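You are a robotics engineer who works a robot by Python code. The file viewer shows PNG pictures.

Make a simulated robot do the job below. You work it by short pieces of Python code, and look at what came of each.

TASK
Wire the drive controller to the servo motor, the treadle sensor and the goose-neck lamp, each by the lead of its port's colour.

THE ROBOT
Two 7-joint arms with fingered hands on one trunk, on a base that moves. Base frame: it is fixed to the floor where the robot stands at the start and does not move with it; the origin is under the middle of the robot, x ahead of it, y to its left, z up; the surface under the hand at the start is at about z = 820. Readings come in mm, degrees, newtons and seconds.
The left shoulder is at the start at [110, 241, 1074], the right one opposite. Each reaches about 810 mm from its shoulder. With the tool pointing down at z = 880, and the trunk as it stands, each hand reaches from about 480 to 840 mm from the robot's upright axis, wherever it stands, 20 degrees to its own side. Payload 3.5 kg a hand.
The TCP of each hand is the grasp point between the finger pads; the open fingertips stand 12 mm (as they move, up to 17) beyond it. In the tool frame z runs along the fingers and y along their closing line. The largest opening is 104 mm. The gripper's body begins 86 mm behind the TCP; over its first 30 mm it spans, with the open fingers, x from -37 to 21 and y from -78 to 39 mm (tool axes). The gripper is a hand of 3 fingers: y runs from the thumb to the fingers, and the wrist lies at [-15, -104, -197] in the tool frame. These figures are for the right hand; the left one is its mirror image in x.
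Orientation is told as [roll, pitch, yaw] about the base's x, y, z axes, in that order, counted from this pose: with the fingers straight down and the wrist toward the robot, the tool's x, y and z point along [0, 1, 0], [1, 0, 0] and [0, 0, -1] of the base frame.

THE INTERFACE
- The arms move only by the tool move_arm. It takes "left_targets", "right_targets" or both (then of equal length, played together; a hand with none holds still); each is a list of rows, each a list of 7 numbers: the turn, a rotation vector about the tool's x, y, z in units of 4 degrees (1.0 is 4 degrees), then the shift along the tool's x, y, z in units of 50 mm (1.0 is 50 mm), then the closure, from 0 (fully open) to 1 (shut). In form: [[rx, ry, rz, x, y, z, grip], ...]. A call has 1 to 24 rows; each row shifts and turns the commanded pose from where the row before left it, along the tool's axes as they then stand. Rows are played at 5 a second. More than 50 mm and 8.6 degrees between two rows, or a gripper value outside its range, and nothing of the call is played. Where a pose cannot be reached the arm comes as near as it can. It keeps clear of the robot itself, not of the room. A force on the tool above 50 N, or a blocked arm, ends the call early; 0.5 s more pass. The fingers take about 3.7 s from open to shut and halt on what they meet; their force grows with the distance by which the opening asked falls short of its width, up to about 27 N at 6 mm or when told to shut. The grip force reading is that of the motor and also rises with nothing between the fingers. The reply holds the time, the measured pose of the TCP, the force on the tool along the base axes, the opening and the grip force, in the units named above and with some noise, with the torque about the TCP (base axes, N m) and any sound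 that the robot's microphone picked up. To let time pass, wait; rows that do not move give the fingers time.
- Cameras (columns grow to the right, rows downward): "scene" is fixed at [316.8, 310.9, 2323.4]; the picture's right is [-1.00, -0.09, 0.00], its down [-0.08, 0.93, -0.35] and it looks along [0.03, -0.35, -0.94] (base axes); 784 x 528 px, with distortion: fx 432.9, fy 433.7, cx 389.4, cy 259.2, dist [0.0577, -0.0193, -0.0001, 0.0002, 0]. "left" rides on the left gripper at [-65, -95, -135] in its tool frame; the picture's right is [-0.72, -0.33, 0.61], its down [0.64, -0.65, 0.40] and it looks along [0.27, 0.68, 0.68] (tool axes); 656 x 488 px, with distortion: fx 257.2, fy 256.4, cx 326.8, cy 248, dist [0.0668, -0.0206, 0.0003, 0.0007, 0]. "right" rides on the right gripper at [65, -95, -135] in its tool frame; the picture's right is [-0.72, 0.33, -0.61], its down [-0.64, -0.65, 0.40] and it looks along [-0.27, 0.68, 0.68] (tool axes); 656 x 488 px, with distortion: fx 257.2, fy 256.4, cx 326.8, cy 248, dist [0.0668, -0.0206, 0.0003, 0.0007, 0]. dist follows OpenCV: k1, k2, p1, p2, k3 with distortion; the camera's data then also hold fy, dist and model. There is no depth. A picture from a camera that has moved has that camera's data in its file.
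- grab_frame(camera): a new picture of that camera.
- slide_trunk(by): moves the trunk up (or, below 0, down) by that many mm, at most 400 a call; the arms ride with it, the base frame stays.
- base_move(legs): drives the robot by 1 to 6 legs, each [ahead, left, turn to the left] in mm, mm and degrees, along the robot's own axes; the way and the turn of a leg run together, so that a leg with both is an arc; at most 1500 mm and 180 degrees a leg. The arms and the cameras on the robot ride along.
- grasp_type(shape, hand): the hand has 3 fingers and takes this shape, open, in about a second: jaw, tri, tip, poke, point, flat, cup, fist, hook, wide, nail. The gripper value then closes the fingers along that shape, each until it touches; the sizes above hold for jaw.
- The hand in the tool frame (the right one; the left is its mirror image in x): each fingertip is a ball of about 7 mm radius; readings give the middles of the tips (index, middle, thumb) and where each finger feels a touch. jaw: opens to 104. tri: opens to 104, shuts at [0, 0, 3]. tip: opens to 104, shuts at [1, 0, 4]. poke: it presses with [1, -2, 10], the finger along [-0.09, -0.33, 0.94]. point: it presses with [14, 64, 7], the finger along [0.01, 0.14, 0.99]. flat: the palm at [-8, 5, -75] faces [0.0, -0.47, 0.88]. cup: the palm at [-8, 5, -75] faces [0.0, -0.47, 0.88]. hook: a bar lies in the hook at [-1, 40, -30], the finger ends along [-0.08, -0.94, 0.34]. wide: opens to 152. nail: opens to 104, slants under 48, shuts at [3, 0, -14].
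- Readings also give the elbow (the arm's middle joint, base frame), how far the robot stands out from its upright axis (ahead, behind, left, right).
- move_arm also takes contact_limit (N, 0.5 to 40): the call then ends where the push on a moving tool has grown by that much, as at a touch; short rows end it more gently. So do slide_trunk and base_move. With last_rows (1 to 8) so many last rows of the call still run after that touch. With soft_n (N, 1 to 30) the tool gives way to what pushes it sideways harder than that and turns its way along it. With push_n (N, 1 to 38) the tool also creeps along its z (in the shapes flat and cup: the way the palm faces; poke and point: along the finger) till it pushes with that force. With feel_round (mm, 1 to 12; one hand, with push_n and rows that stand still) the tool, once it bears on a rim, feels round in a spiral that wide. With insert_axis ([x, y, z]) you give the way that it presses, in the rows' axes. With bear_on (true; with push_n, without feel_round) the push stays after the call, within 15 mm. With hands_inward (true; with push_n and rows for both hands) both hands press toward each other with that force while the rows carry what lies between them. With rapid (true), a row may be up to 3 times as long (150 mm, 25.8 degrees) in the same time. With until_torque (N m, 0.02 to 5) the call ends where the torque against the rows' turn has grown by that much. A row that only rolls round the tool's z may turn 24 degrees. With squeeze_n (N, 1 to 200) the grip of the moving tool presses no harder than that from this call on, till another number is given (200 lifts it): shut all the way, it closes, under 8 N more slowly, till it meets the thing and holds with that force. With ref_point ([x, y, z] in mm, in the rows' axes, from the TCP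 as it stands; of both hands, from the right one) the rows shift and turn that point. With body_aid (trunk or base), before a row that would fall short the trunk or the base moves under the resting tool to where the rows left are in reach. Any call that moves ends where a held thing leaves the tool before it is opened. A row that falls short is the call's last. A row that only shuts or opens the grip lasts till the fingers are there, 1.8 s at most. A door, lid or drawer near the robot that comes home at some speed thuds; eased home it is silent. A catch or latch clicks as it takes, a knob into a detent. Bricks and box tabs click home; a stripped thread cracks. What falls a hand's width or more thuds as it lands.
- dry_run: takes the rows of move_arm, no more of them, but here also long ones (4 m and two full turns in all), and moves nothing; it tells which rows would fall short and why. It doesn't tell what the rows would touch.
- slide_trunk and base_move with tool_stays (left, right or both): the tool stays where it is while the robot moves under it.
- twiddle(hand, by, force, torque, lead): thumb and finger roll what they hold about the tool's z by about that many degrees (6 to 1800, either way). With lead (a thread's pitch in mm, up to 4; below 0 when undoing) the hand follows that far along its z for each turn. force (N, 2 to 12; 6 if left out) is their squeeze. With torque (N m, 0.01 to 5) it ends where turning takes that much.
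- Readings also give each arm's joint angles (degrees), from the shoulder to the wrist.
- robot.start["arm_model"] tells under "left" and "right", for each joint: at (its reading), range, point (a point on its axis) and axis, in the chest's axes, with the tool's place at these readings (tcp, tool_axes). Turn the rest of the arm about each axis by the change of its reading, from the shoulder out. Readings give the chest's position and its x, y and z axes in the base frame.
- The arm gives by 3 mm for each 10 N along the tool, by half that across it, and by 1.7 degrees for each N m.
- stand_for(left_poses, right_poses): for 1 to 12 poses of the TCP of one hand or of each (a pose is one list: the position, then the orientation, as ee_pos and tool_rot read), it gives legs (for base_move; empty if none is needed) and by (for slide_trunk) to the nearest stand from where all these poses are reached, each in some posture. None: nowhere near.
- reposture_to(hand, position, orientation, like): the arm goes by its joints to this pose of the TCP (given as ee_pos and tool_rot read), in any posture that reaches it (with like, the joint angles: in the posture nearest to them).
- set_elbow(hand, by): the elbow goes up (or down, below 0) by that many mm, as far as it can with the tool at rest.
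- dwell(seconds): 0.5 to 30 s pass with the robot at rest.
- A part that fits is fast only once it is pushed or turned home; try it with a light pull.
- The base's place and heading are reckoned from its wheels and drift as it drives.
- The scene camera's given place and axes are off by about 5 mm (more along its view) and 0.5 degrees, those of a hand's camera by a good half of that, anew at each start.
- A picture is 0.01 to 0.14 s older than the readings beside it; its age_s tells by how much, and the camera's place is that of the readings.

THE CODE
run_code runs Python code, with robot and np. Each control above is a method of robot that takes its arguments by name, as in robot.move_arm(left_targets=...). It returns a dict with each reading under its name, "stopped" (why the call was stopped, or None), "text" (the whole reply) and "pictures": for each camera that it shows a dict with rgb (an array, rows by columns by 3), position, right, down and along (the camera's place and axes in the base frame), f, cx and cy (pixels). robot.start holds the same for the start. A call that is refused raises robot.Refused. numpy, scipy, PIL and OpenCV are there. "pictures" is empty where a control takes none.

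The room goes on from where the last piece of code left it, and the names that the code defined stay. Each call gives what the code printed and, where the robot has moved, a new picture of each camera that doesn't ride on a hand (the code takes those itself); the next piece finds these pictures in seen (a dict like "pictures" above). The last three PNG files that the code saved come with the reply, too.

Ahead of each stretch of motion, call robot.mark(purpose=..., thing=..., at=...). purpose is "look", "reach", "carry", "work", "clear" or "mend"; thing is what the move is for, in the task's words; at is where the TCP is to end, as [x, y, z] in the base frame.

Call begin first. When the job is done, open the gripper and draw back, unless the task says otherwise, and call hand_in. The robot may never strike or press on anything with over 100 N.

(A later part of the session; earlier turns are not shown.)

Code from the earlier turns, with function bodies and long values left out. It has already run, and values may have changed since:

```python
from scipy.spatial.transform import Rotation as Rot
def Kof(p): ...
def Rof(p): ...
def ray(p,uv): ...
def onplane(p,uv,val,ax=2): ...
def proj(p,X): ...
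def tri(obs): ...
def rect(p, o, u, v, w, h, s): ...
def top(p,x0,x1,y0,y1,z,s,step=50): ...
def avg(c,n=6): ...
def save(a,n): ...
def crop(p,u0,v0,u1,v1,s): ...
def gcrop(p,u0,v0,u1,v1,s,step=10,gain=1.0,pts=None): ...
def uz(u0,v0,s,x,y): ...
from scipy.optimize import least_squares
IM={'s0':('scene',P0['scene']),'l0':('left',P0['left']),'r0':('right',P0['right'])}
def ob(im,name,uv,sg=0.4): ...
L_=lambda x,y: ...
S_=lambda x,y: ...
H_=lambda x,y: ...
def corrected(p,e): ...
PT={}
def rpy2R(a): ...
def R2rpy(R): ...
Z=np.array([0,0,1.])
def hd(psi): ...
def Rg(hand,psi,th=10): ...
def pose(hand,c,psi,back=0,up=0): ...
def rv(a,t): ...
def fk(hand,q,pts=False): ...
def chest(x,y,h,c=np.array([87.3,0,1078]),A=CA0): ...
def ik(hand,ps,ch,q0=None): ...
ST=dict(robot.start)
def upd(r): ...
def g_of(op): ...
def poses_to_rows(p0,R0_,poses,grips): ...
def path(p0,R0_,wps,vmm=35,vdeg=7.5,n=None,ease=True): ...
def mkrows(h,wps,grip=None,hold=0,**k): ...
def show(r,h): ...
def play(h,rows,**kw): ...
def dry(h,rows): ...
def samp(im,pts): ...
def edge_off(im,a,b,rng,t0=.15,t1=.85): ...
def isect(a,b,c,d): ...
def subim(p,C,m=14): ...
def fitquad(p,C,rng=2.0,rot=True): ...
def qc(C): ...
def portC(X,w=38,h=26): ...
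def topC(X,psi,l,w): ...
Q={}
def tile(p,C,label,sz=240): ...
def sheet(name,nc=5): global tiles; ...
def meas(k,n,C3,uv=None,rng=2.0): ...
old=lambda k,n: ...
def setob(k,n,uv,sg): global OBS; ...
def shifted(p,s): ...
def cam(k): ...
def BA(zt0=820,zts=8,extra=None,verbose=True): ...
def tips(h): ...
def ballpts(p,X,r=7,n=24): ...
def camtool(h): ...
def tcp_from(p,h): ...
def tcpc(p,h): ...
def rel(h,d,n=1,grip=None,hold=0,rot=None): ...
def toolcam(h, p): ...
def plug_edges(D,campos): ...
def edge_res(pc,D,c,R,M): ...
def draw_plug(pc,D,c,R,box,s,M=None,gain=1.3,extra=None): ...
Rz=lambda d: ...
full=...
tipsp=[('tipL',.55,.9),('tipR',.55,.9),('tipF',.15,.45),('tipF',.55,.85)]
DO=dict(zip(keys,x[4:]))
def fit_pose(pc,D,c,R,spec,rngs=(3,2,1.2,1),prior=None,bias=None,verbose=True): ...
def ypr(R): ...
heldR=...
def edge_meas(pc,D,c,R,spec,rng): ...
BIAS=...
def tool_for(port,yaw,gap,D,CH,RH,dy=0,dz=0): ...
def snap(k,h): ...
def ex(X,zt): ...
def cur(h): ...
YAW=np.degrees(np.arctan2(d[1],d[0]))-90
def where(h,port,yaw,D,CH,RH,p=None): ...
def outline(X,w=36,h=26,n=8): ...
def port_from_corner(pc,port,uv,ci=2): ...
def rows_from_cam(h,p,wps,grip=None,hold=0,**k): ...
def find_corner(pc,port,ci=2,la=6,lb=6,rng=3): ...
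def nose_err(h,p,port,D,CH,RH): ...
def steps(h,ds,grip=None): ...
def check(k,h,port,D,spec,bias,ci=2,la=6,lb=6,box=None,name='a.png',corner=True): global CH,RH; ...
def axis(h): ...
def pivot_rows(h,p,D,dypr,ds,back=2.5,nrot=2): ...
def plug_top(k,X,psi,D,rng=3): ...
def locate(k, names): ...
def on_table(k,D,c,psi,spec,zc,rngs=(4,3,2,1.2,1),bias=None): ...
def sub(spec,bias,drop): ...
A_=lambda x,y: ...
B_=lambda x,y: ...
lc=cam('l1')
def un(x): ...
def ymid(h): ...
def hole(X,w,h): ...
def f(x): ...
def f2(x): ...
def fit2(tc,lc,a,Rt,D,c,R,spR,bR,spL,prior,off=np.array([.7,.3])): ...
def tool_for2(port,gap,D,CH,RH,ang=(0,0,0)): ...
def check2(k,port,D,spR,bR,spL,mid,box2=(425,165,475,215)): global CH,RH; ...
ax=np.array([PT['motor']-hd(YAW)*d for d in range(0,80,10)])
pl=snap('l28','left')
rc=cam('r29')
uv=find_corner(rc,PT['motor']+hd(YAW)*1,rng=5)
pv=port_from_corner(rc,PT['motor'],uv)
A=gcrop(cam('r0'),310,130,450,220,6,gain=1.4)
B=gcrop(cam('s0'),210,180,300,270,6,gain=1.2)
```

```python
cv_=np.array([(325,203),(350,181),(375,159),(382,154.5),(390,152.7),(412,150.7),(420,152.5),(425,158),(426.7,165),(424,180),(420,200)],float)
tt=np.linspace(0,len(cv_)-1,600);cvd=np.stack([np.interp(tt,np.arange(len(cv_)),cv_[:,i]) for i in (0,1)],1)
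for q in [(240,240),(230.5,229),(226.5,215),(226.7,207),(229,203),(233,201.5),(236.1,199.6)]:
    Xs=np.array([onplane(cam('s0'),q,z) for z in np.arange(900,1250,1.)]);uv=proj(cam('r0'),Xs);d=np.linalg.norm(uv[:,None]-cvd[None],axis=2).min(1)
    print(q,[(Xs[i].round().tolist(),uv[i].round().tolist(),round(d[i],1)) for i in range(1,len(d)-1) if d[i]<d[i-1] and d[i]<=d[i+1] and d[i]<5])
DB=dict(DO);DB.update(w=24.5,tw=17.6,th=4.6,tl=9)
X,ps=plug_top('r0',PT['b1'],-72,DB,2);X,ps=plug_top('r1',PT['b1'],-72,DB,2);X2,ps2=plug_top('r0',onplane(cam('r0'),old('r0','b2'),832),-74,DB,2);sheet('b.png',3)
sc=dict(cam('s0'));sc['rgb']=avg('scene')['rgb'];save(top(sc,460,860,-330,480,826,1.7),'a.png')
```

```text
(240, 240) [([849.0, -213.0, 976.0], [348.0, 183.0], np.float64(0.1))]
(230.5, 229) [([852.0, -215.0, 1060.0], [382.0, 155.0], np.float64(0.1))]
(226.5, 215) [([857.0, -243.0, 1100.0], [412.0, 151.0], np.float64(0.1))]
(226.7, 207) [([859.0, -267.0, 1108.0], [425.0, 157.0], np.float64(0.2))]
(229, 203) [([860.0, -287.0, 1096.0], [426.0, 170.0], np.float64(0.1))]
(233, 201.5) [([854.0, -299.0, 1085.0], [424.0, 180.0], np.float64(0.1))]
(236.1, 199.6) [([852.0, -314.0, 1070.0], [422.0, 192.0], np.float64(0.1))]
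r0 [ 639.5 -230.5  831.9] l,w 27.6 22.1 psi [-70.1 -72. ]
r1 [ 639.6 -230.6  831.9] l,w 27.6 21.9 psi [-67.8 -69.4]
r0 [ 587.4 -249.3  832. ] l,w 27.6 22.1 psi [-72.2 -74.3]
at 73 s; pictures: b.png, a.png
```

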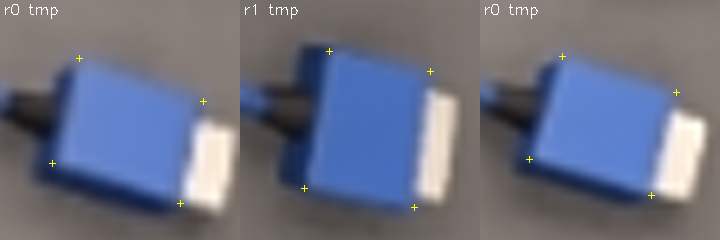

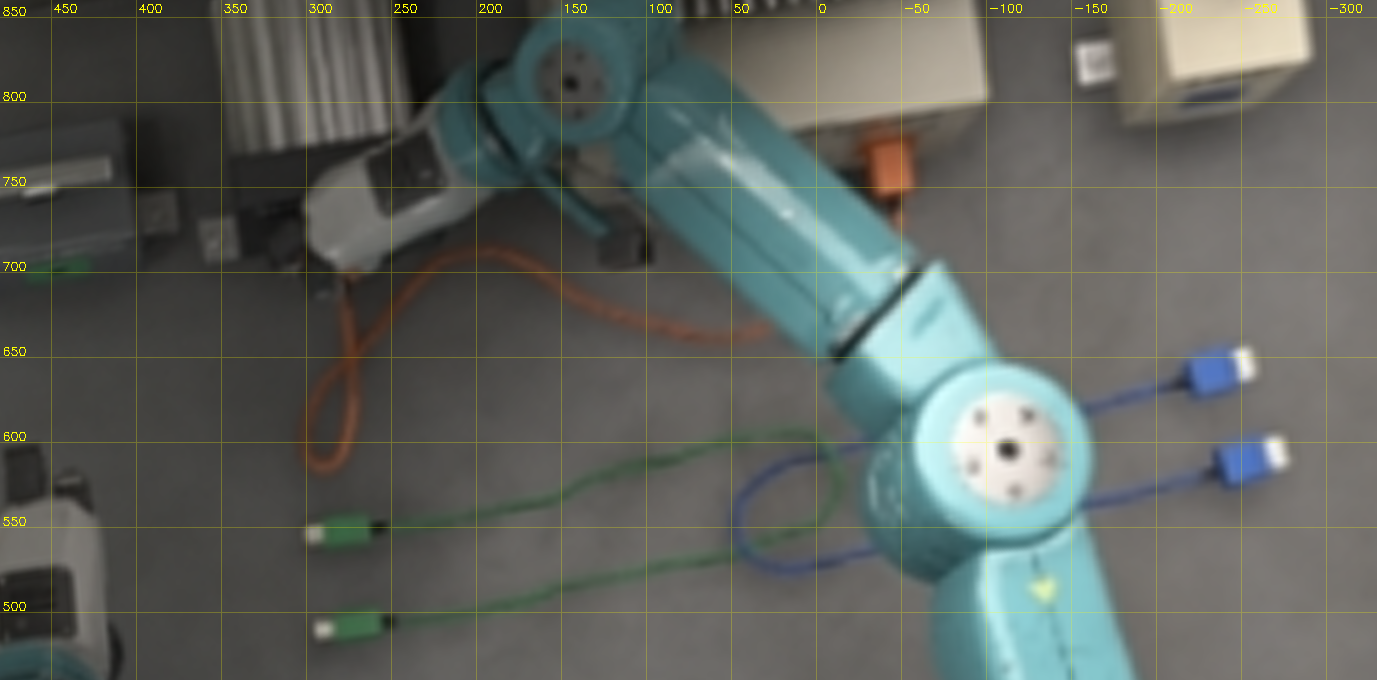

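```python
DB.update(l=27.3,w=22,h=12)
TH=7;psi=-70;X=np.array([639.6,-230.3,833]);gp=X-hd(psi)*4.8;R=Rg('right',psi,TH)
p0,R_0=cur('right')
rows=mkrows('right',[(p0+Z*26-hd(YAW)*10,Rz(-3)@R_0),(np.array([655,190,925.]),Rg('right',-2,6)),(np.array([632,-120,915.]),Rg('right',-55,TH)),(gp+Z*42,R),(gp+Z*16,R)],vmm=36,grip=g_of(32))
dry('right',rows)
robot.mark(purpose='clear',thing='orange plug in the servo motor',at=list(map(float,p0+Z*26-hd(YAW)*10)))
r=play('right',[[0,0,0,0,0,0,g_of(32)]])
robot.mark(purpose='reach',thing='blue lead, first plug',at=list(map(float,gp)))
rows=mkrows('right',[(p0+Z*26-hd(YAW)*12,Rz(-3)@R_0),(np.array([655,190,925.]),Rg('right',-2,6)),(np.array([632,-120,915.]),Rg('right',-55,TH)),(gp+Z*42,R),(gp+Z*16,R)],vmm=36)
t=robot.dry_run(right_targets=rows)['text'];print(len(rows),t)
if 'every row is in reach' in t:
    r=play('right',rows)
    p=snap('r30','right');save(crop(p,0,0,656,488,2),'b.png');pl=snap('l30','left');save(crop(pl,328,0,656,330,3),'c.png')
```

```text
18 rows: every row is in reach
right fingertips at the last pose, as now bent (base frame): [[646.0, -216.0, 846.0], [657.0, -231.0, 846.0], [627.0, -234.0, 848.0]]
time_s: 74.7 | ee_pos: [692.6, 277.8, 864.9] | tool_rot: [-0.6, -8.8, 109.0] | ft_force: [-0.5, -0.1, -0.5] | mean force: [-0.28, 0.36, 0.3] | ft_torque: [0.0, -0.02, 0.01] | opening: 30.8 | finger_force: 0.0 | fingertips: [[5.7, 23.2, 3.4], [-10.8, 23.1, 4.5], [-1.2, -23.6, 3.0]] | joint angles: [98.0, 0.2, -80.9, 39.9, 120.8, -70.3, -69.1] | elbow: [538.1, -30.3, 1046.5] | right joints allow a turn about the tool's z of: [160.0, 0.0] | chest position: [192.2, 135.6, 1081.7]
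18 every row is in reach
right fingertips at the last pose, as now bent (base frame): [[657.0, -213.0, 846.0], [663.0, -229.0, 848.0], [615.0, -236.0, 848.0]]
time_s: 78.7 | ee_pos: [637.9, -226.8, 849.6] | tool_rot: [-6.9, 0.2, 20.3] | ft_force: [0.4, 0.6, -0.4] | ft_torque: [-0.01, -0.03, 0.02] | opening: 31.6 | finger_force: 0.1 | fingertips: [[5.7, 23.2, 3.4], [-10.8, 23.1, 4.5], [-1.2, -23.6, 3.0]] | joint angles: [110.0, 93.6, -101.0, 122.1, 67.6, -52.6, 21.4] | elbow: [299.0, -398.4, 1074.0] | right joints allow a turn about the tool's z of: [140.0, -190.0] | chest position: [192.2, 135.5, 1082.0]
r30 tcp by camera [ 637.4 -226.4  850.1] [-6.8  0.1 20.3]
l30 tcp by camera [ 460.6  409.4 1132.4] [0.2 0.2 8.3]
at 79 s; pictures: scene, b.png, c.png
```

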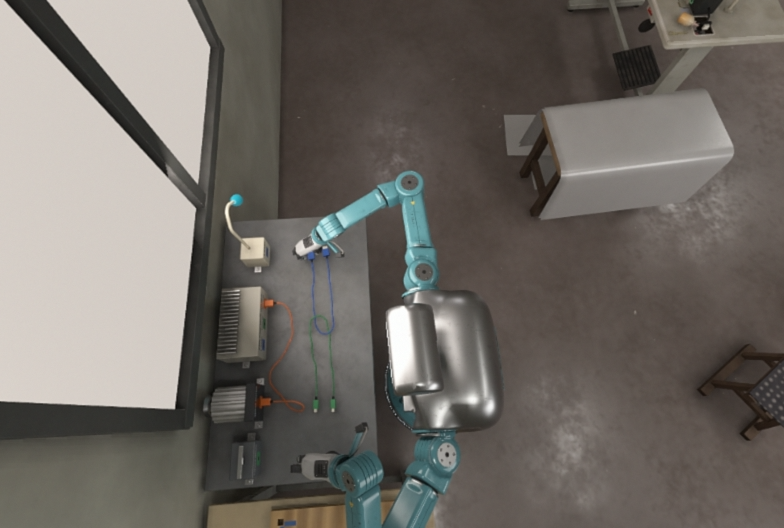

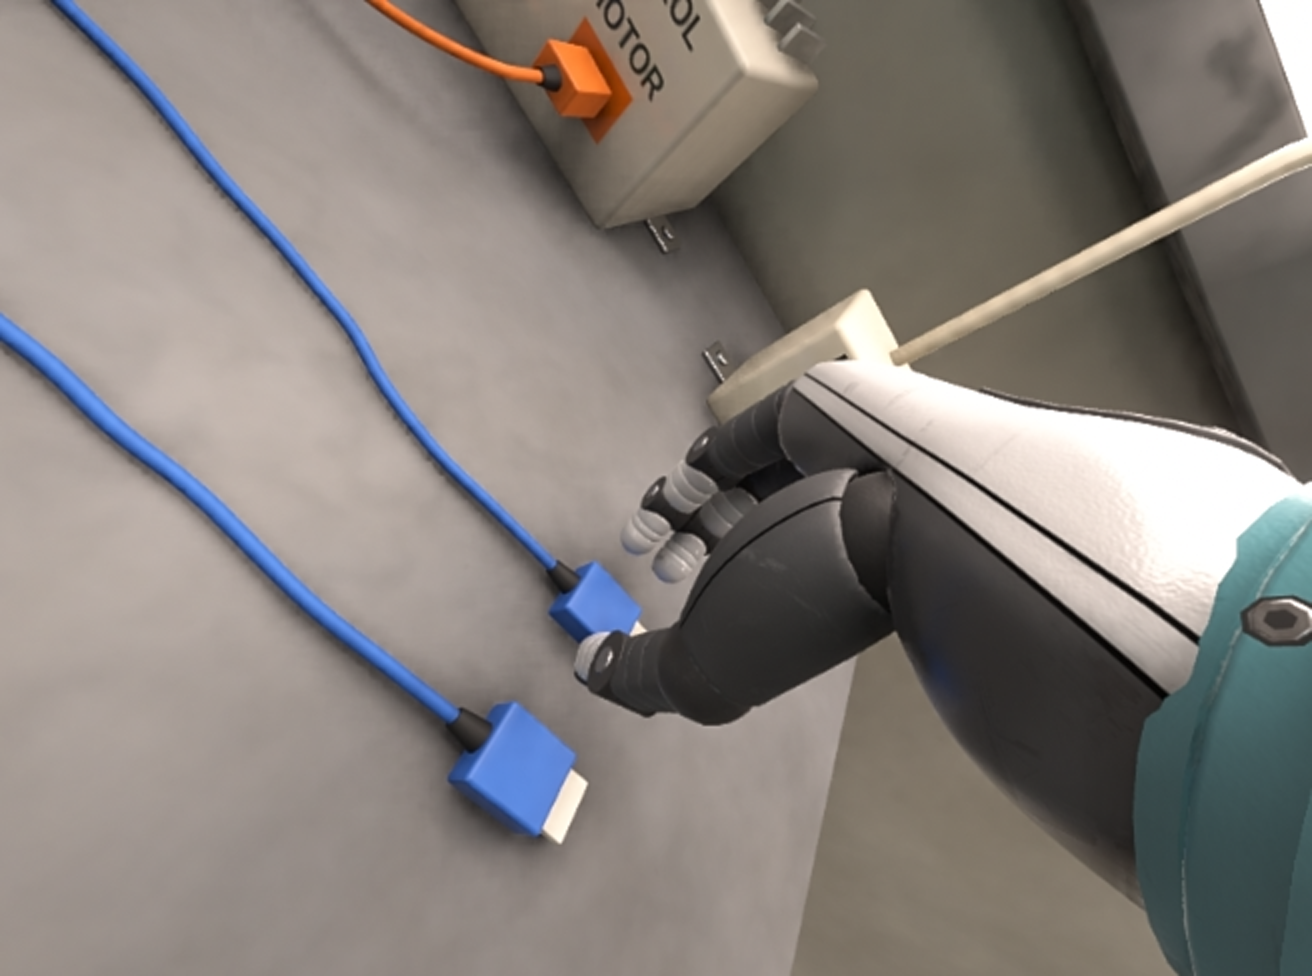

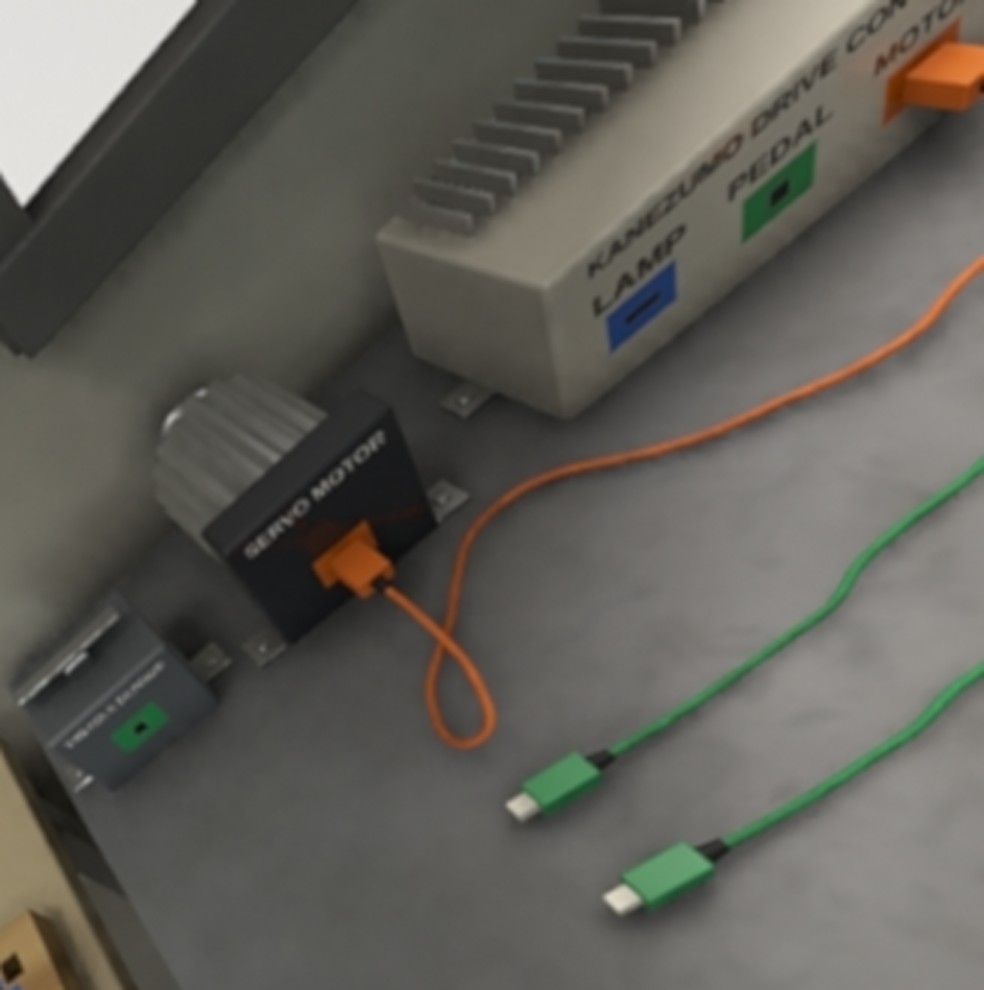

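```python
def fit_dims(D,c,psi,views,zt=820.4,free_shift=()):
    keys=list(D);x=np.r_[c[:2],psi,[D[k] for k in keys],np.zeros(2*len(free_shift))];x00=x.copy();cs={k:cam(k) for k in views};nk=len(keys)
    def un(x,k):
        d=dict(zip(keys,x[3:3+nk]));c=np.r_[x[:2],zt+d['h']/2]
        if k in free_shift: i=free_shift.index(k);c[:2]+=x[3+nk+2*i:5+nk+2*i]
        return d,c,Rz(x[2])
    for rng in (4,2,1.5,1):
        Ms={k:edge_meas(cs[k],*un(x,k),v,min(rng,1.5) if k in('r0','r1','l0','l1') else rng) for k,v in views.items()}
        s=least_squares(lambda x:np.r_[np.concatenate([edge_res(cs[k],*un(x,k),Ms[k]) for k in views])/.2,(x-x00)/np.r_[3,3,3,[1 if k in('th',) else 3 for k in keys],[1.5]*2*len(free_shift)]],x,loss='soft_l1');x=s.x
    d,c,R=un(x,None);print(c.round(2),round(x[2],1),{k:float(round(v,2)) for k,v in d.items()},x[3+nk:].round(1),np.sqrt(np.mean(s.fun**2))*.2)
    return d,c,x[2],Ms
DB,B2,psB2,Ms=fit_dims(DB,X2,-73,{'r0':[s for s in full if s[0] not in('vL',)]+tipsp,'r30':full+tipsp},free_shift=('r0',))
save(draw_plug(cam('r30'),DB,B2,Rz(psB2),(210,335,310,435),8,Ms['r30']),'b.png')
c,psi,M,res=on_table('r30',DB,X,-70,heldR,B2[2],bias=BIAS)
save(draw_plug(cam('r30'),DB,c,Rz(psi),(255,260,355,350),9,M),'a.png')
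pc=cam('r30')
for ci in (0,1,2): print(find_corner(pc,PT['cO'],ci,5,5)-proj(pc,portC(PT['cO'],36,26)[ci]))
```

```text
[ 587.71 -249.22  826.02] -73.2 {'l': 27.18, 'w': 22.46, 'h': 11.25, 'tl': 10.43, 'tw': 16.98, 'th': 4.04, 'r0': 4.5, 'r1': 3.2} [-0.1 -0.2] 0.2272413814859675
sd [0.1  0.07 0.05 0.06 0.06 0.34] res [('topL', 0.17), ('topL', 0.01), ('topB', -0.1), ('topB', -0.14), ('topF', 0.03), ('vL', 0.05), ('vR', 0.32), ('botB', -0.05), ('botR', -0.12), ('coneL', 0.12), ('coneL', -0.04), ('coneR', -0.07), ('coneR', -0.15)]
plug [ 639.9 -231.   826. ] [-73.9   0.   -0. ]
[[-0.37446017  0.64042592]]
[[-0.48727895  0.32094965]]
[[-0.4044966   0.34110834]]
at 79 s; pictures: b.png, a.png
```

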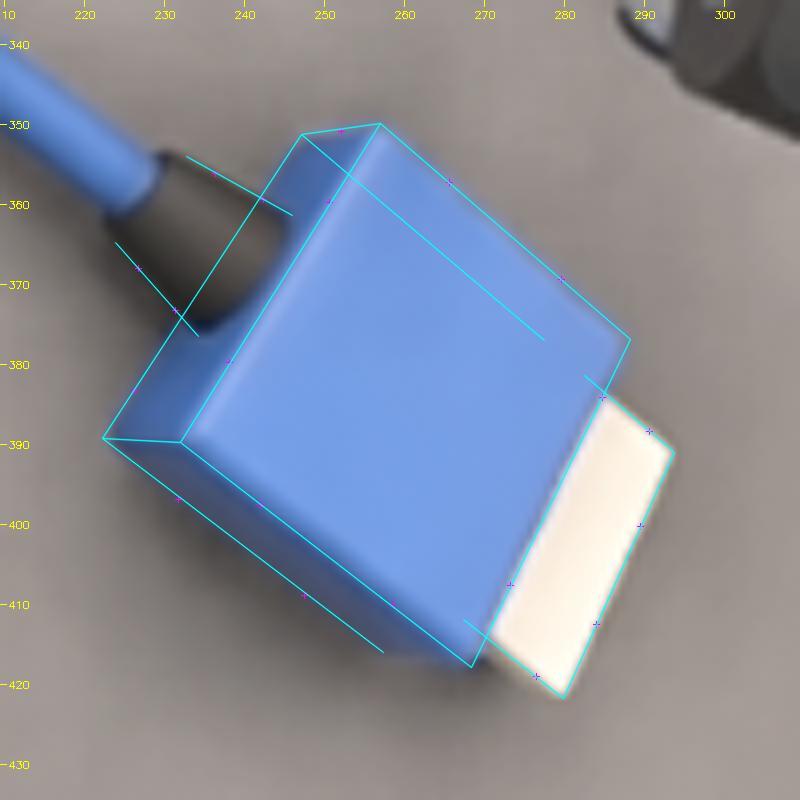

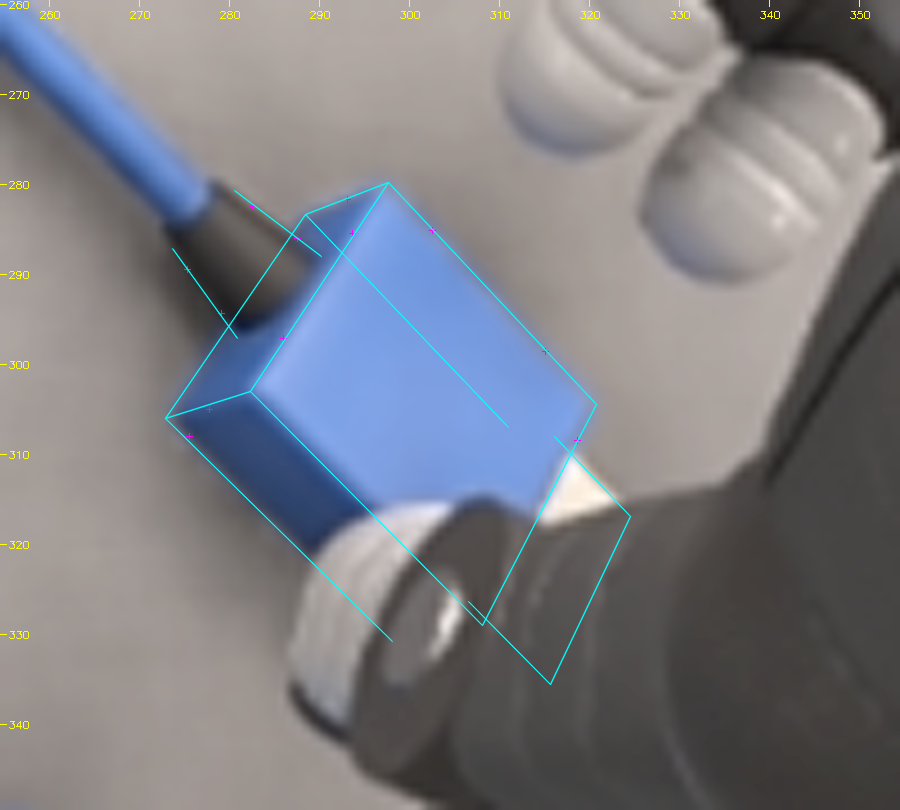

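```python
TH=5;R=rv(hd(psi),np.radians(1.5))@Rg('right',psi,TH);gp=c-hd(psi)*4.4;gp[2]=832.3
r=play('right',rows_from_cam('right',p,[(gp+Z*9,R),(gp+Z*2,R),(gp,R)],n=5,grip=g_of(28)),contact_limit=3)
p=snap('r31','right');a,Rt=tcpc(p,'right')
c2,psi2,M,BIASB=on_table('r31',DB,c,psi,heldR,B2[2]);print('in tool',(Rt.T@(c2-a)).round(1),tips('right').round(1))
cB2,_,_,_=on_table('r31',DB,B2,psB2,full,B2[2])
```

```text
time_s: 80.1 | ee_pos: [639.3, -226.3, 833.4] | tool_rot: [-5.1, -1.2, 15.9] | ft_force: [-0.4, 0.6, 0.6] | ft_torque: [0.01, 0.09, 0.02] | opening: 27.3 | finger_force: 0.1 | fingertips: [[5.8, 21.2, 4.5], [-11.4, 21.9, 4.3], [1.1, -22.1, 3.1]] | touch: [-, -, [4.1, -24.9, 11.8]] | joint angles: [107.6, 93.6, -102.8, 122.5, 61.9, -49.1, 29.7] | elbow: [298.4, -397.3, 1073.1] | right joints allow a turn about the tool's z of: [140.0, -190.0] | chest position: [192.0, 135.6, 1082.0]
r31 tcp by camera [ 638.2 -226.   831.6] [-5.  -1.3 15.9]
sd [0.14 0.1  0.05 0.06 0.06 0.48] res [('topL', -0.0), ('topL', 0.18), ('topB', 0.2), ('topB', 0.33), ('topF', 0.28), ('vL', -0.14), ('vR', -0.41), ('botB', -0.1), ('botR', -0.72), ('coneL', -0.06), ('coneL', -0.15), ('coneR', 0.28), ('coneR', 0.23)]
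plug [ 639.1 -230.6  826. ] [-73.6   0.   -0. ]
in tool [-4.2 -0.5  6. ] [[ 657.6 -215.1  827.7]
 [ 662.9 -231.4  829.5]
 [ 617.2 -231.4  828.6]]
sd [0.05 0.07 0.06 0.06 0.06 0.21] res [('topL', 0.31), ('topL', 0.27), ('topR', -0.18), ('topR', -0.3), ('topB', 0.02), ('topB', 0.05), ('topF', 0.29), ('topF', 0.39), ('vL', -0.73), ('botB', -0.35), ('botR', -0.04), ('botR', 0.02), ('coneL', -0.1), ('coneL', -0.06), ('coneR', 0.03), ('coneR', 0.36)]
plug [ 587.2 -248.7  826. ] [-73.2   0.   -0. ]
at 80 s; pictures: scene
```

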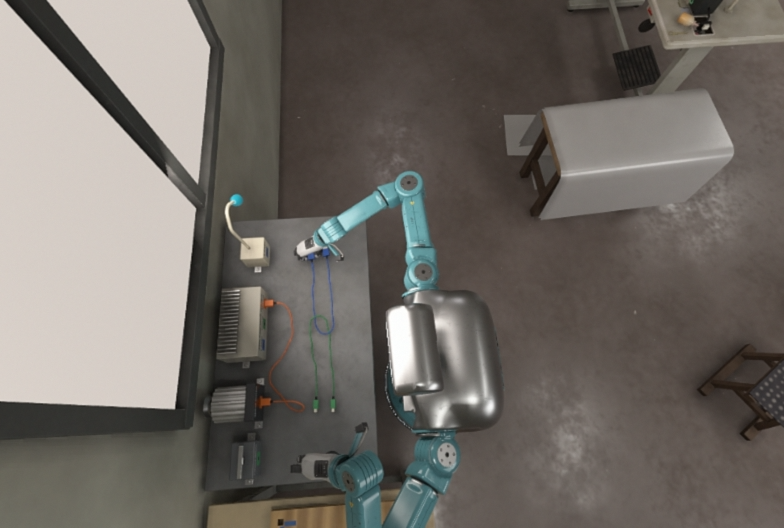

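```python
CH,RH=Rt.T@(c2-a)+[0,1,-.5],Rt.T@Rz(psi2)
r=play('right',[[0,0,0,0,0,0,1.0]]*2,squeeze_n=15)
p,pv,e=check('r32','right',PT['lamp'],DB,heldR,BIASB,corner=False)
a,Rt=tcpc(p,'right');print(a+Rt@CH,ypr(Rt@RH))
for t in ST['right_fingertips']: print((RH.T@(np.array(t)-CH)).round(1))
for k in ['r0','l0']:
    W=np.array([onplane(cam(k),c,z) for c,z in zip(Q[k,'lamp'],[873.4,873.4,847.4,847.4])]);v=W[0]+W[3]-W[1]-W[2];print(k,np.degrees(np.arctan2(v[1],v[0]))-90)
```

```text
time_s: 81.3 | ee_pos: [639.2, -226.2, 833.2] | tool_rot: [-5.1, -1.2, 16.0] | ft_force: [-0.5, 0.6, 0.8] | mean force: [-0.22, 0.2, 1.43] | ft_torque: [-0.01, 0.01, 0.03] | opening: 16.9 | finger_force: 15.2 | fingertips: [[5.9, 15.0, 4.1], [-11.0, 14.8, 3.7], [-0.1, -16.6, 3.6]] | touch: [[6.1, 11.1, 3.9], [-11.1, 10.5, 4.4], [-0.2, -12.9, 3.9]] | joint angles: [107.6, 93.6, -102.9, 122.5, 61.8, -49.1, 29.7] | elbow: [298.4, -397.3, 1073.1] | right joints allow a turn about the tool's z of: [140.0, -190.0] | chest position: [192.0, 135.6, 1082.0]
r32 tcp by camera [ 638.  -225.9  831.4] [-5.  -1.3 16. ]
sd [0.29 0.48 0.69 1.62 0.53 0.39] res [('topL', 0.35), ('topL', -0.01), ('topB', -0.01), ('topB', 0.02), ('topF', -0.09), ('vL', 0.05), ('vR', -0.15), ('botB', 0.13), ('botR', -0.15), ('coneL', 0.11), ('coneL', 0.01), ('coneR', -0.04), ('coneR', -0.02)]
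tool [-4.8 -1.4  6. ] moved [ 0.6 -1.9 -0.5] [-3.6 -0.2 -1.8]
nose by readings [-151.   -12.3  -34.6] [-85.7  -0.2  -1.8]
nose by corner [-151.   -12.3  -34.6]
[ 638.26715177 -231.37800338  825.75647935] [-77.2  -0.2  -1.8]
[-11.7  15.7   1.9]
[ 5.1 16.3  3.7]
[ -4.  -15.5   1.2]
r0 8.659087391713712
l0 8.56909463899963
at 81 s; pictures: scene, a.png
```

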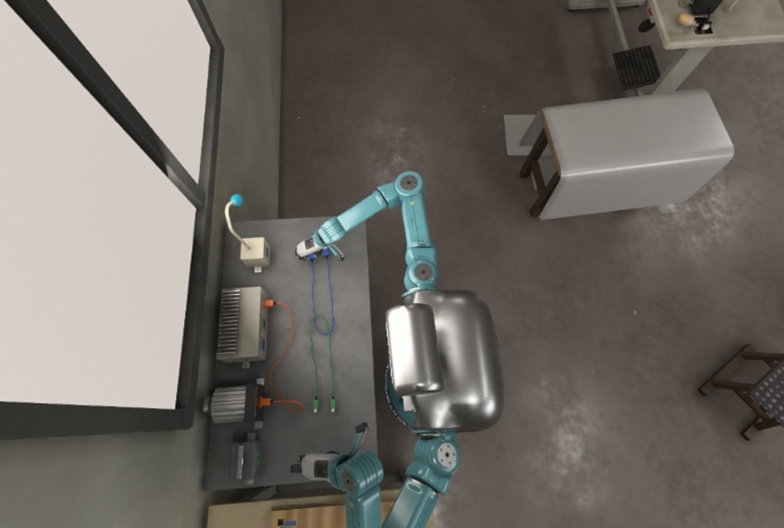

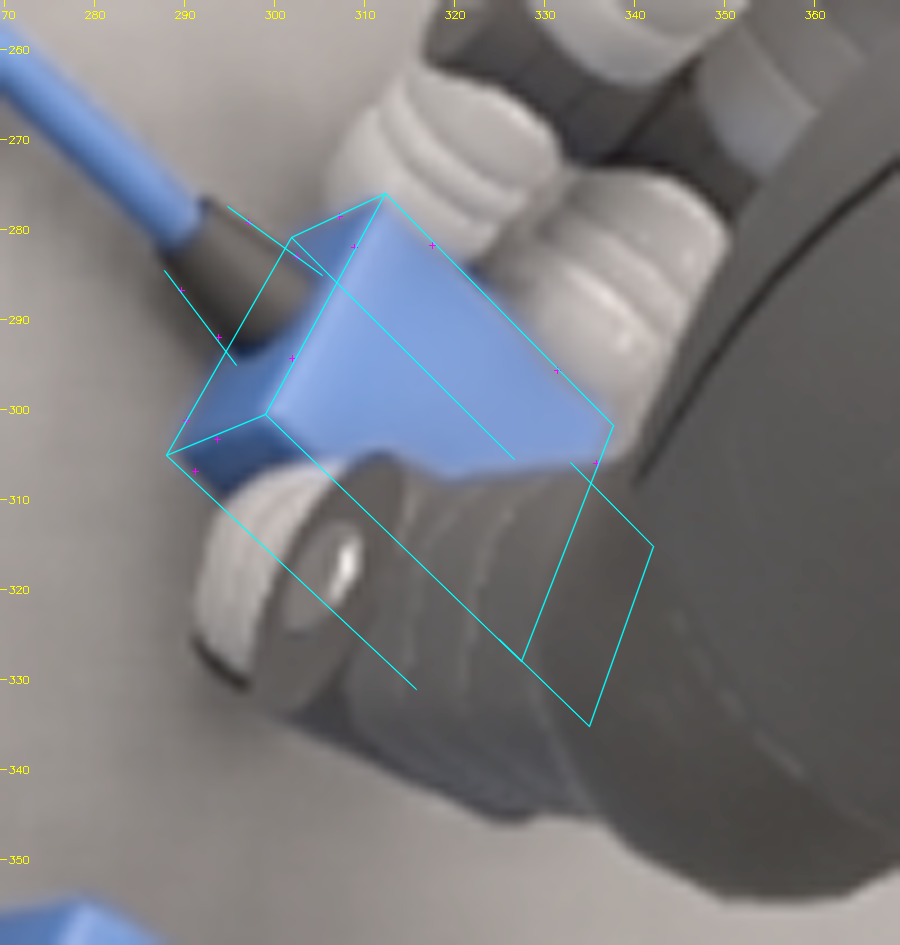

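```python
p0,R_0=cur('right');pp,Rp=tool_for2(PT['lamp'],6,DB,CH,RH,(-0.5,-1.5,-1));print(pp,R2rpy(Rp),'wrist at seat',pp+hd(YAW)*16+Rp@np.array([-15,-104,-197]))
rows=mkrows('right',[(p0+Z*22,R_0),(np.array([690,-230,875.]),Rz(-32)@Rp),(pp-hd(YAW)*20+Z*3,Rz(-3)@Rp),(pp,Rp)],vmm=18,hold=1)
t=robot.dry_run(right_targets=rows+steps('right',[[25,0,0]]))['text'];print(len(rows),t)
if 'every row is in reach' in t:
    robot.mark(purpose='carry',thing='blue lead to the goose-neck lamp',at=list(map(float,pp)))
    r=play('right',rows)
    p,pv,e=check('r33','right',PT['lamp'],DB,heldR,BIASB)
    save(crop(p,0,0,656,488,2),'b.png');save(gcrop(avg('scene'),210,170,310,270,8),'c.png')
```

```text
[ 755.9283162  -224.49233997  865.33875264] [ -6.3369938   -2.02454301 101.1564757 ] wrist at seat [ 786.50788505 -332.27727817 1058.99338157]
16 every row is in reach
right fingertips at the last pose, as now bent (base frame): [[746.0, -186.0, 862.0], [763.0, -183.0, 864.0], [758.0, -216.0, 863.0]]
time_s: 84.7 | ee_pos: [757.8, -224.4, 863.7] | tool_rot: [-6.3, -2.1, 101.1] | ft_force: [0.2, 1.1, -0.5] | ft_torque: [0.0, 0.0, -0.01] | opening: 17.3 | finger_force: 15.3 | fingertips: [[8.2, 15.1, 4.6], [-11.0, 14.8, 3.7], [-0.1, -16.6, 3.6]] | touch: [[7.7, 11.1, 4.5], [-11.5, 9.7, 4.9], [0.1, -12.1, 3.4]] | joint angles: [103.6, 46.0, -94.1, 28.7, 132.5, -95.7, -111.3] | elbow: [501.8, -261.1, 1071.9] | right joints allow a turn about the tool's z of: [250.0, 0.0] | chest position: [192.5, 135.7, 1081.5]
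r33 tcp by camera [ 756.4 -225.4  863.5] [ -6.3  -1.9 101. ]
sd [0.3  0.52 0.73 1.86 0.68 0.57] res [('topL', 0.33), ('topL', -0.17), ('topB', -0.07), ('topB', -0.37), ('topF', -0.03), ('vL', 0.02), ('vR', 1.31), ('botB', 0.09), ('botR', 0.08), ('coneL', 0.02), ('coneL', -0.11), ('coneR', 0.06), ('coneR', -0.03)]
tool [-4.9 -1.   6.7] moved [ 0.2  0.4 -0.7] [1.5 2.  3.7]
nose by readings [-5.4 -0.  -3.4] [0.7 0.6 2.6]
nose by corner [-5.5  0.1 -3.4]
at 85 s; pictures: scene, a.png, b.png, c.png
```

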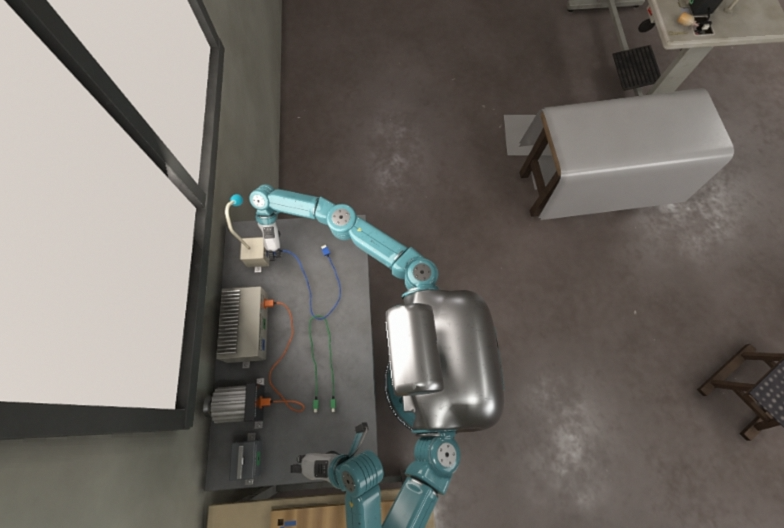

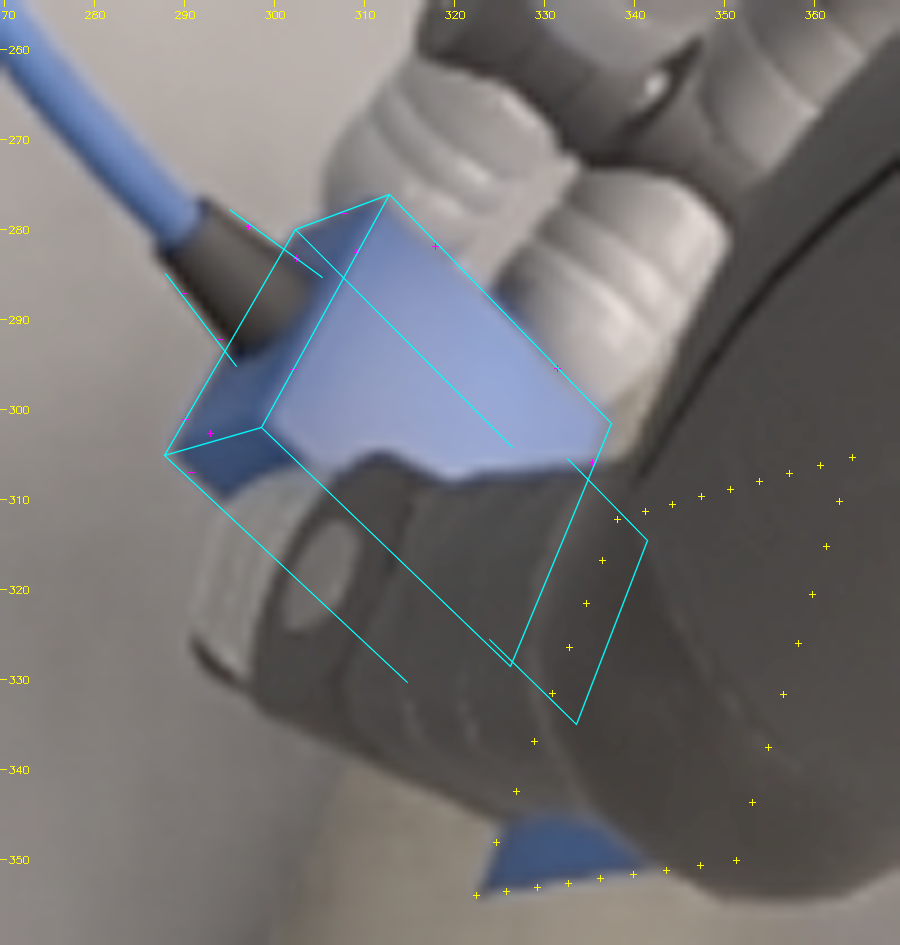

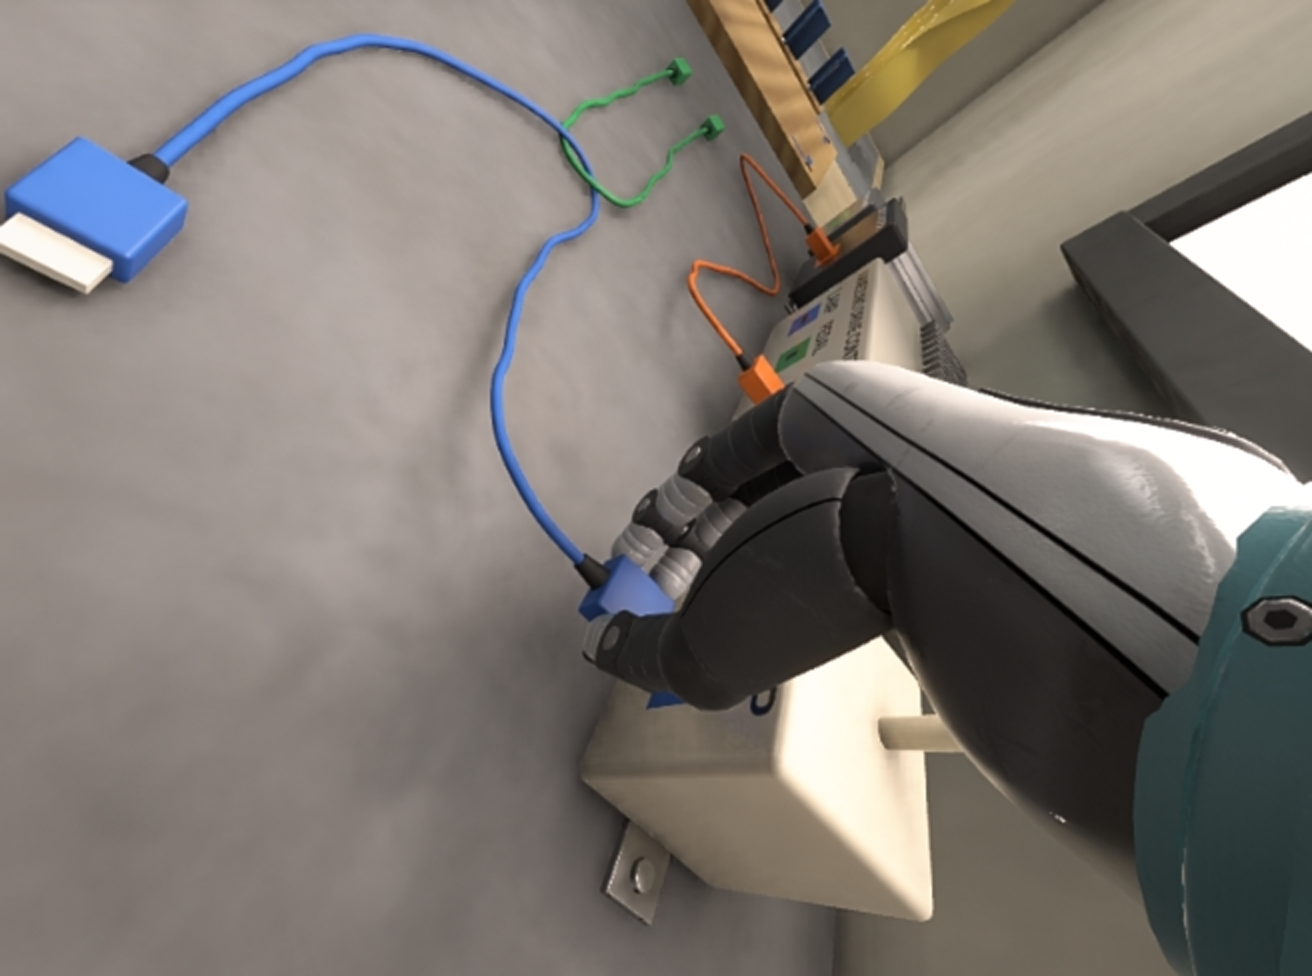

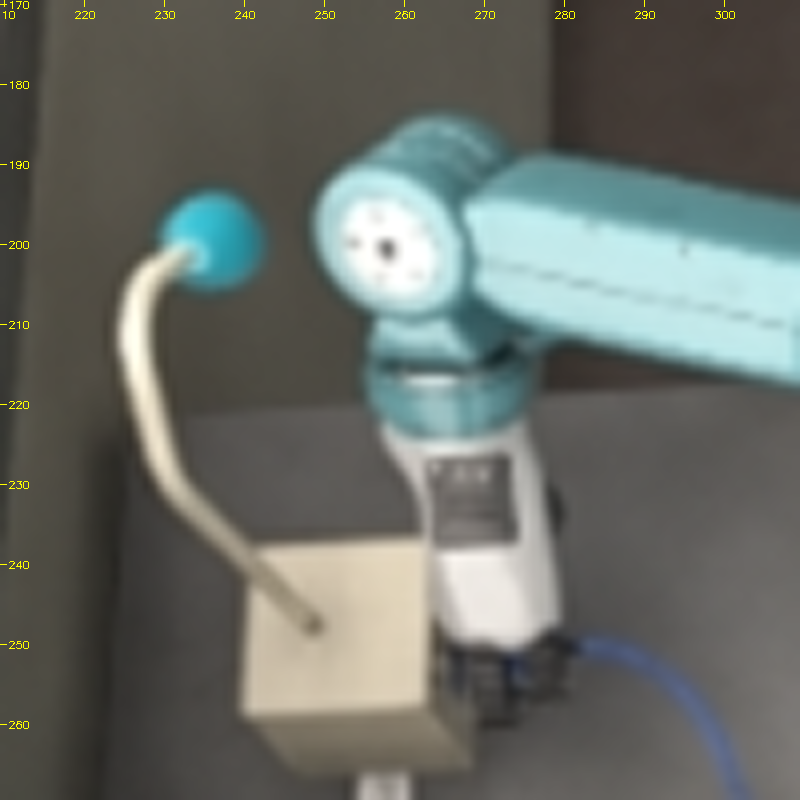

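```python
def ref_pose(k,h,D,spec,bias,c,R,ym):
    tc=toolcam(h,IM[k][1]);c,R,M,res=fit_pose(tc,D,c,R,spec,bias=bias,prior=lambda c,R:[R[:,1]@(c-np.array([0,ym,3.5]))/0.7],verbose=False)
    sp,b=sub(spec,res,['topB','vR'] if h=='right' else ['topB','vL']);return dict(c=c,R=R,sp=sp,b=b,D=D,ym=ym)
def track(k,h,port,REF,ci=2,new=True,corner=True,sa=2.5):
    global CH,RH
    p=snap(k,h) if new else IM[k][1];tc=toolcam(h,p);pc=cam(k);D=REF['D'];dy=ymid(h)-REF['ym']
    CH,RH,M,res=fit_pose(tc,D,CH,RH,REF['sp'],bias=REF['b'],prior=lambda c,R:np.r_[(c-REF['c']-[0,dy*.7,0])/np.array([1.5,.7,.7]),np.degrees(Rot.from_matrix(REF['R'].T@R).as_rotvec())/np.array([sa,sa,2*sa])])
    print('tool',CH.round(1),'since grasp',(REF['R'].T@(CH-REF['c'])).round(1),ypr(REF['R'].T@RH));pv=port
    if corner: uv=find_corner(pc,port,ci,rng=4);pv=port_from_corner(pc,port,uv,ci)
    e,o=nose_err(h,p,pv,D,CH,RH);print('nose by corner',e.round(1),o,'by readings',nose_err(h,p,port,D,CH,RH)[0].round(1))
    save(draw_plug(tc,D,CH,RH,(270,255,370,365) if h=='right' else (285,255,385,365),8,M,gain=1.6,extra=proj(pc,outline(pv))),'a.png')
    return p,pv,e,o
REF=ref_pose('r32','right',DB,heldR,BIASB,CH,RH,-0.84)
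p,pv,e,o=track('r33','right',PT['lamp'],REF,new=False)
for d in (28,34,40): dry('right',steps('right',[[d,0,2.5]]))
```

```text
sd [0.23 0.37 0.51 1.94 1.36 0.78] res [('topL', -0.02), ('topL', -0.09), ('topF', 0.07), ('vL', -0.08), ('botB', 0.07), ('botR', 0.15), ('coneL', -0.07), ('coneL', -0.07), ('coneR', 0.19), ('coneR', 0.1)]
tool [-4.7 -1.4  6.2] since grasp [-0.1  0.  -0.2] [1.6 1.8 2.7]
nose by corner [-5.8 -0.2 -2.8] [0.9 0.4 1.6] by readings [-5.7 -0.3 -2.8]
1 rows: right hand would fall short: row 1 (row 1: the arm is stretched; short by 20.0 mm and 0.0 degrees; the last pose is in reach with the trunk moved by -50.0 mm; with body_aid the robot looks for a place from which the rows are in reach)
right fingertips at the last pose, as now bent (base frame): [[775.0, -207.0, 864.0], [792.0, -204.0, 866.0], [788.0, -237.0, 865.0]]
1 rows: right hand would fall short: row 1 (row 1: the arm is stretched; short by 26.0 mm and 0.0 degrees; the last pose is in reach with the trunk moved by -100.0 mm; with body_aid the robot looks for a place from which the rows are in reach)
right fingertips at the last pose, as now bent (base frame): [[781.0, -206.0, 864.0], [798.0, -203.0, 866.0], [794.0, -236.0, 865.0]]
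1 rows: right hand would fall short: row 1 (row 1: the arm is stretched; short by 31.0 mm and 0.0 degrees; the last pose is in reach with the trunk moved by -100.0 mm; with body_aid the robot looks for a place from which the rows are in reach)
right fingertips at the last pose, as now bent (base frame): [[787.0, -205.0, 864.0], [804.0, -202.0, 866.0], [799.0, -235.0, 865.0]]
at 85 s; pictures: scene, a.png
```

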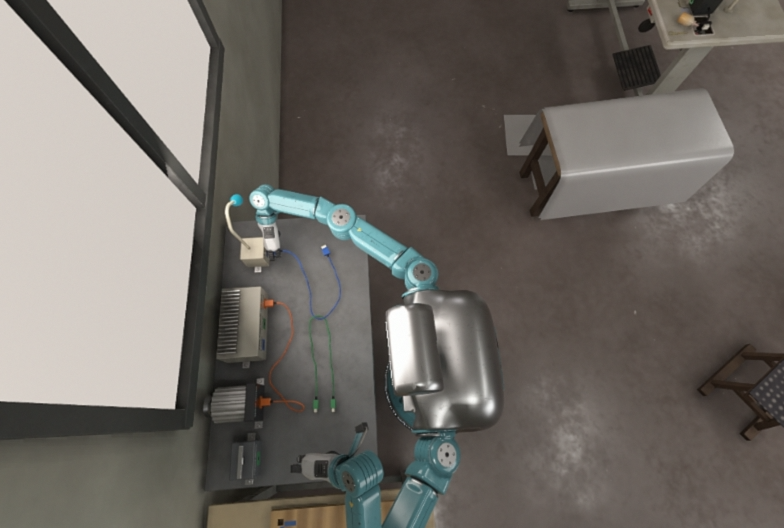

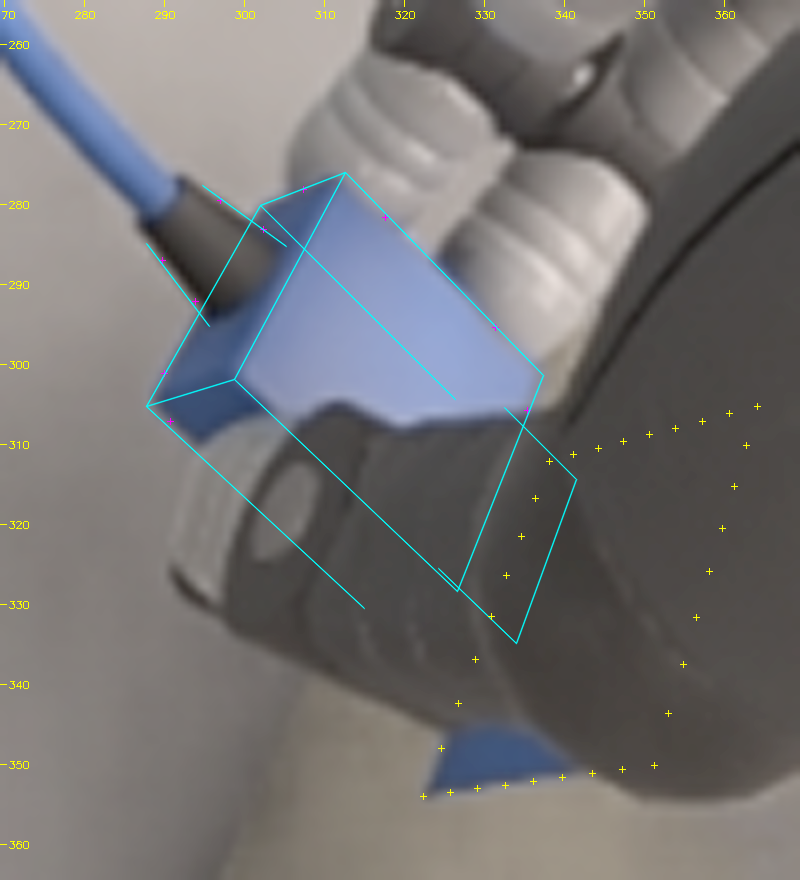

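```python
pc=cam('r33');W=np.array([onplane(pc,H_(*q),831.6) for q in [(5,195),(128,255),(189,200),(80,136)]]);a_=(W[0]+W[1]-W[2]-W[3])/2;B2n=W.mean(0);psB2=np.degrees(np.arctan2(a_[1],a_[0]));print(B2n,psB2)
def pose2(h,c,psi,back,z,th=5): return list(np.r_[(np.array(c)-hd(psi)*back)[:2],z,R2rpy(Rg(h,psi,th))])
T=[('right',pose2('right',PT['lamp'],YAW+3,5,865)),('right',pose2('right',B2n,psB2,5,832)),('right',pose2('right',PT['cB'],YAW+4,5,865)),
   ('left',pose2('left',PT['g1'],94,5,833)),('left',pose2('left',PT['g2'],94,5,833)),('left',pose2('left',PT['tread'],YAW-4,5,865)),('left',pose2('left',PT['cG'],YAW-4,5,865))]
for st in [(103,121,8),(150,108,8),(140,80,8),(135,60,8),(120,40,8),(150,130,8)]:
    o=[ik(h,p_,chest(*st),ST[h+'_joint angles']) for h,p_ in T];print(st,[(round(m-e_),round(q[3])) for q,e_,m in o])
```

```text
[ 590.06238703 -252.88040738  831.6       ] -59.31247567440116
(103, 121, 8) [(-4, 11), (20, 124), (42, 62), (13, 131), (2, 141), (38, 60), (-17, 16)]
(150, 108, 8) [(27, 46), (10, 134), (42, 79), (2, 142), (-23, 144), (37, 76), (12, 43)]
(140, 80, 8) [(28, 46), (8, 136), (45, 73), (2, 142), (-26, 144), (34, 69), (16, 44)]
(135, 60, 8) [(30, 47), (7, 137), (44, 69), (2, 142), (-28, 144), (32, 63), (19, 45)]
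(120, 40, 8) [(29, 41), (7, 137), (38, 59), (5, 139), (-22, 144), (30, 52), (18, 38)]
(150, 130, 8) [(23, 40), (14, 130), (40, 81), (4, 140), (-15, 144), (36, 79), (7, 36)]
at 85 s; pictures: none, as the robot has not moved
```

```python
robot.mark(purpose='carry',thing='blue lead to the goose-neck lamp',at=list(map(float,cur('right')[0])))
r=upd(robot.base_move(legs=[[32,-46,0]],tool_stays='right'));show(r,'right');print(ST['robot x, y, heading']);CURST=2
p,pv,e,o=track('r34','right',PT['lamp'],REF)
dry('right',steps('right',[[34,0,2.5]]))
```

```text
time_s: 87.1 | ee_pos: [757.4, -224.3, 865.3] | tool_rot: [-6.5, -1.8, 101.0] | ft_force: [-0.6, 1.3, 0.4] | ft_torque: [-0.01, -0.02, -0.03] | opening: 17.7 | finger_force: 15.4 | fingertips: [[5.2, 17.0, 3.5], [-9.6, 14.9, 4.9], [1.3, -16.9, 3.2]] | touch: [[5.6, 11.2, 3.2], [-10.0, 9.4, 3.9], [1.4, -12.0, 3.2]] | joint angles: [105.6, 59.8, -95.8, 62.7, 132.0, -81.8, -96.3] | elbow: [492.0, -362.9, 1078.4] | chest position: [229.5, 94.0, 1081.3]
[140.0, 81.1, 8.0]
r34 tcp by camera [ 756.8 -226.7  864.5] [ -6.3  -1.9 100.8]
sd [0.26 0.43 0.57 2.21 1.54 0.9 ] res [('topL', 0.01), ('topL', -0.17), ('topF', 0.11), ('vL', -0.18), ('botB', 0.09), ('botR', 0.31), ('coneL', -0.03), ('coneL', -0.04), ('coneR', 0.15), ('coneR', 0.11)]
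tool [-4.7 -1.2  6.4] since grasp [-0.1  0.2 -0.3] [-1.   1.5  3.3]
nose by corner [-5.6 -2.5 -1.8] [-1.8  0.1  2.3] by readings [-5.5 -2.7 -1.8]
1 rows: every row is in reach
right fingertips at the last pose, as now bent (base frame): [[783.0, -205.0, 864.0], [798.0, -203.0, 866.0], [793.0, -237.0, 865.0]]
at 87 s; pictures: scene, a.png
```

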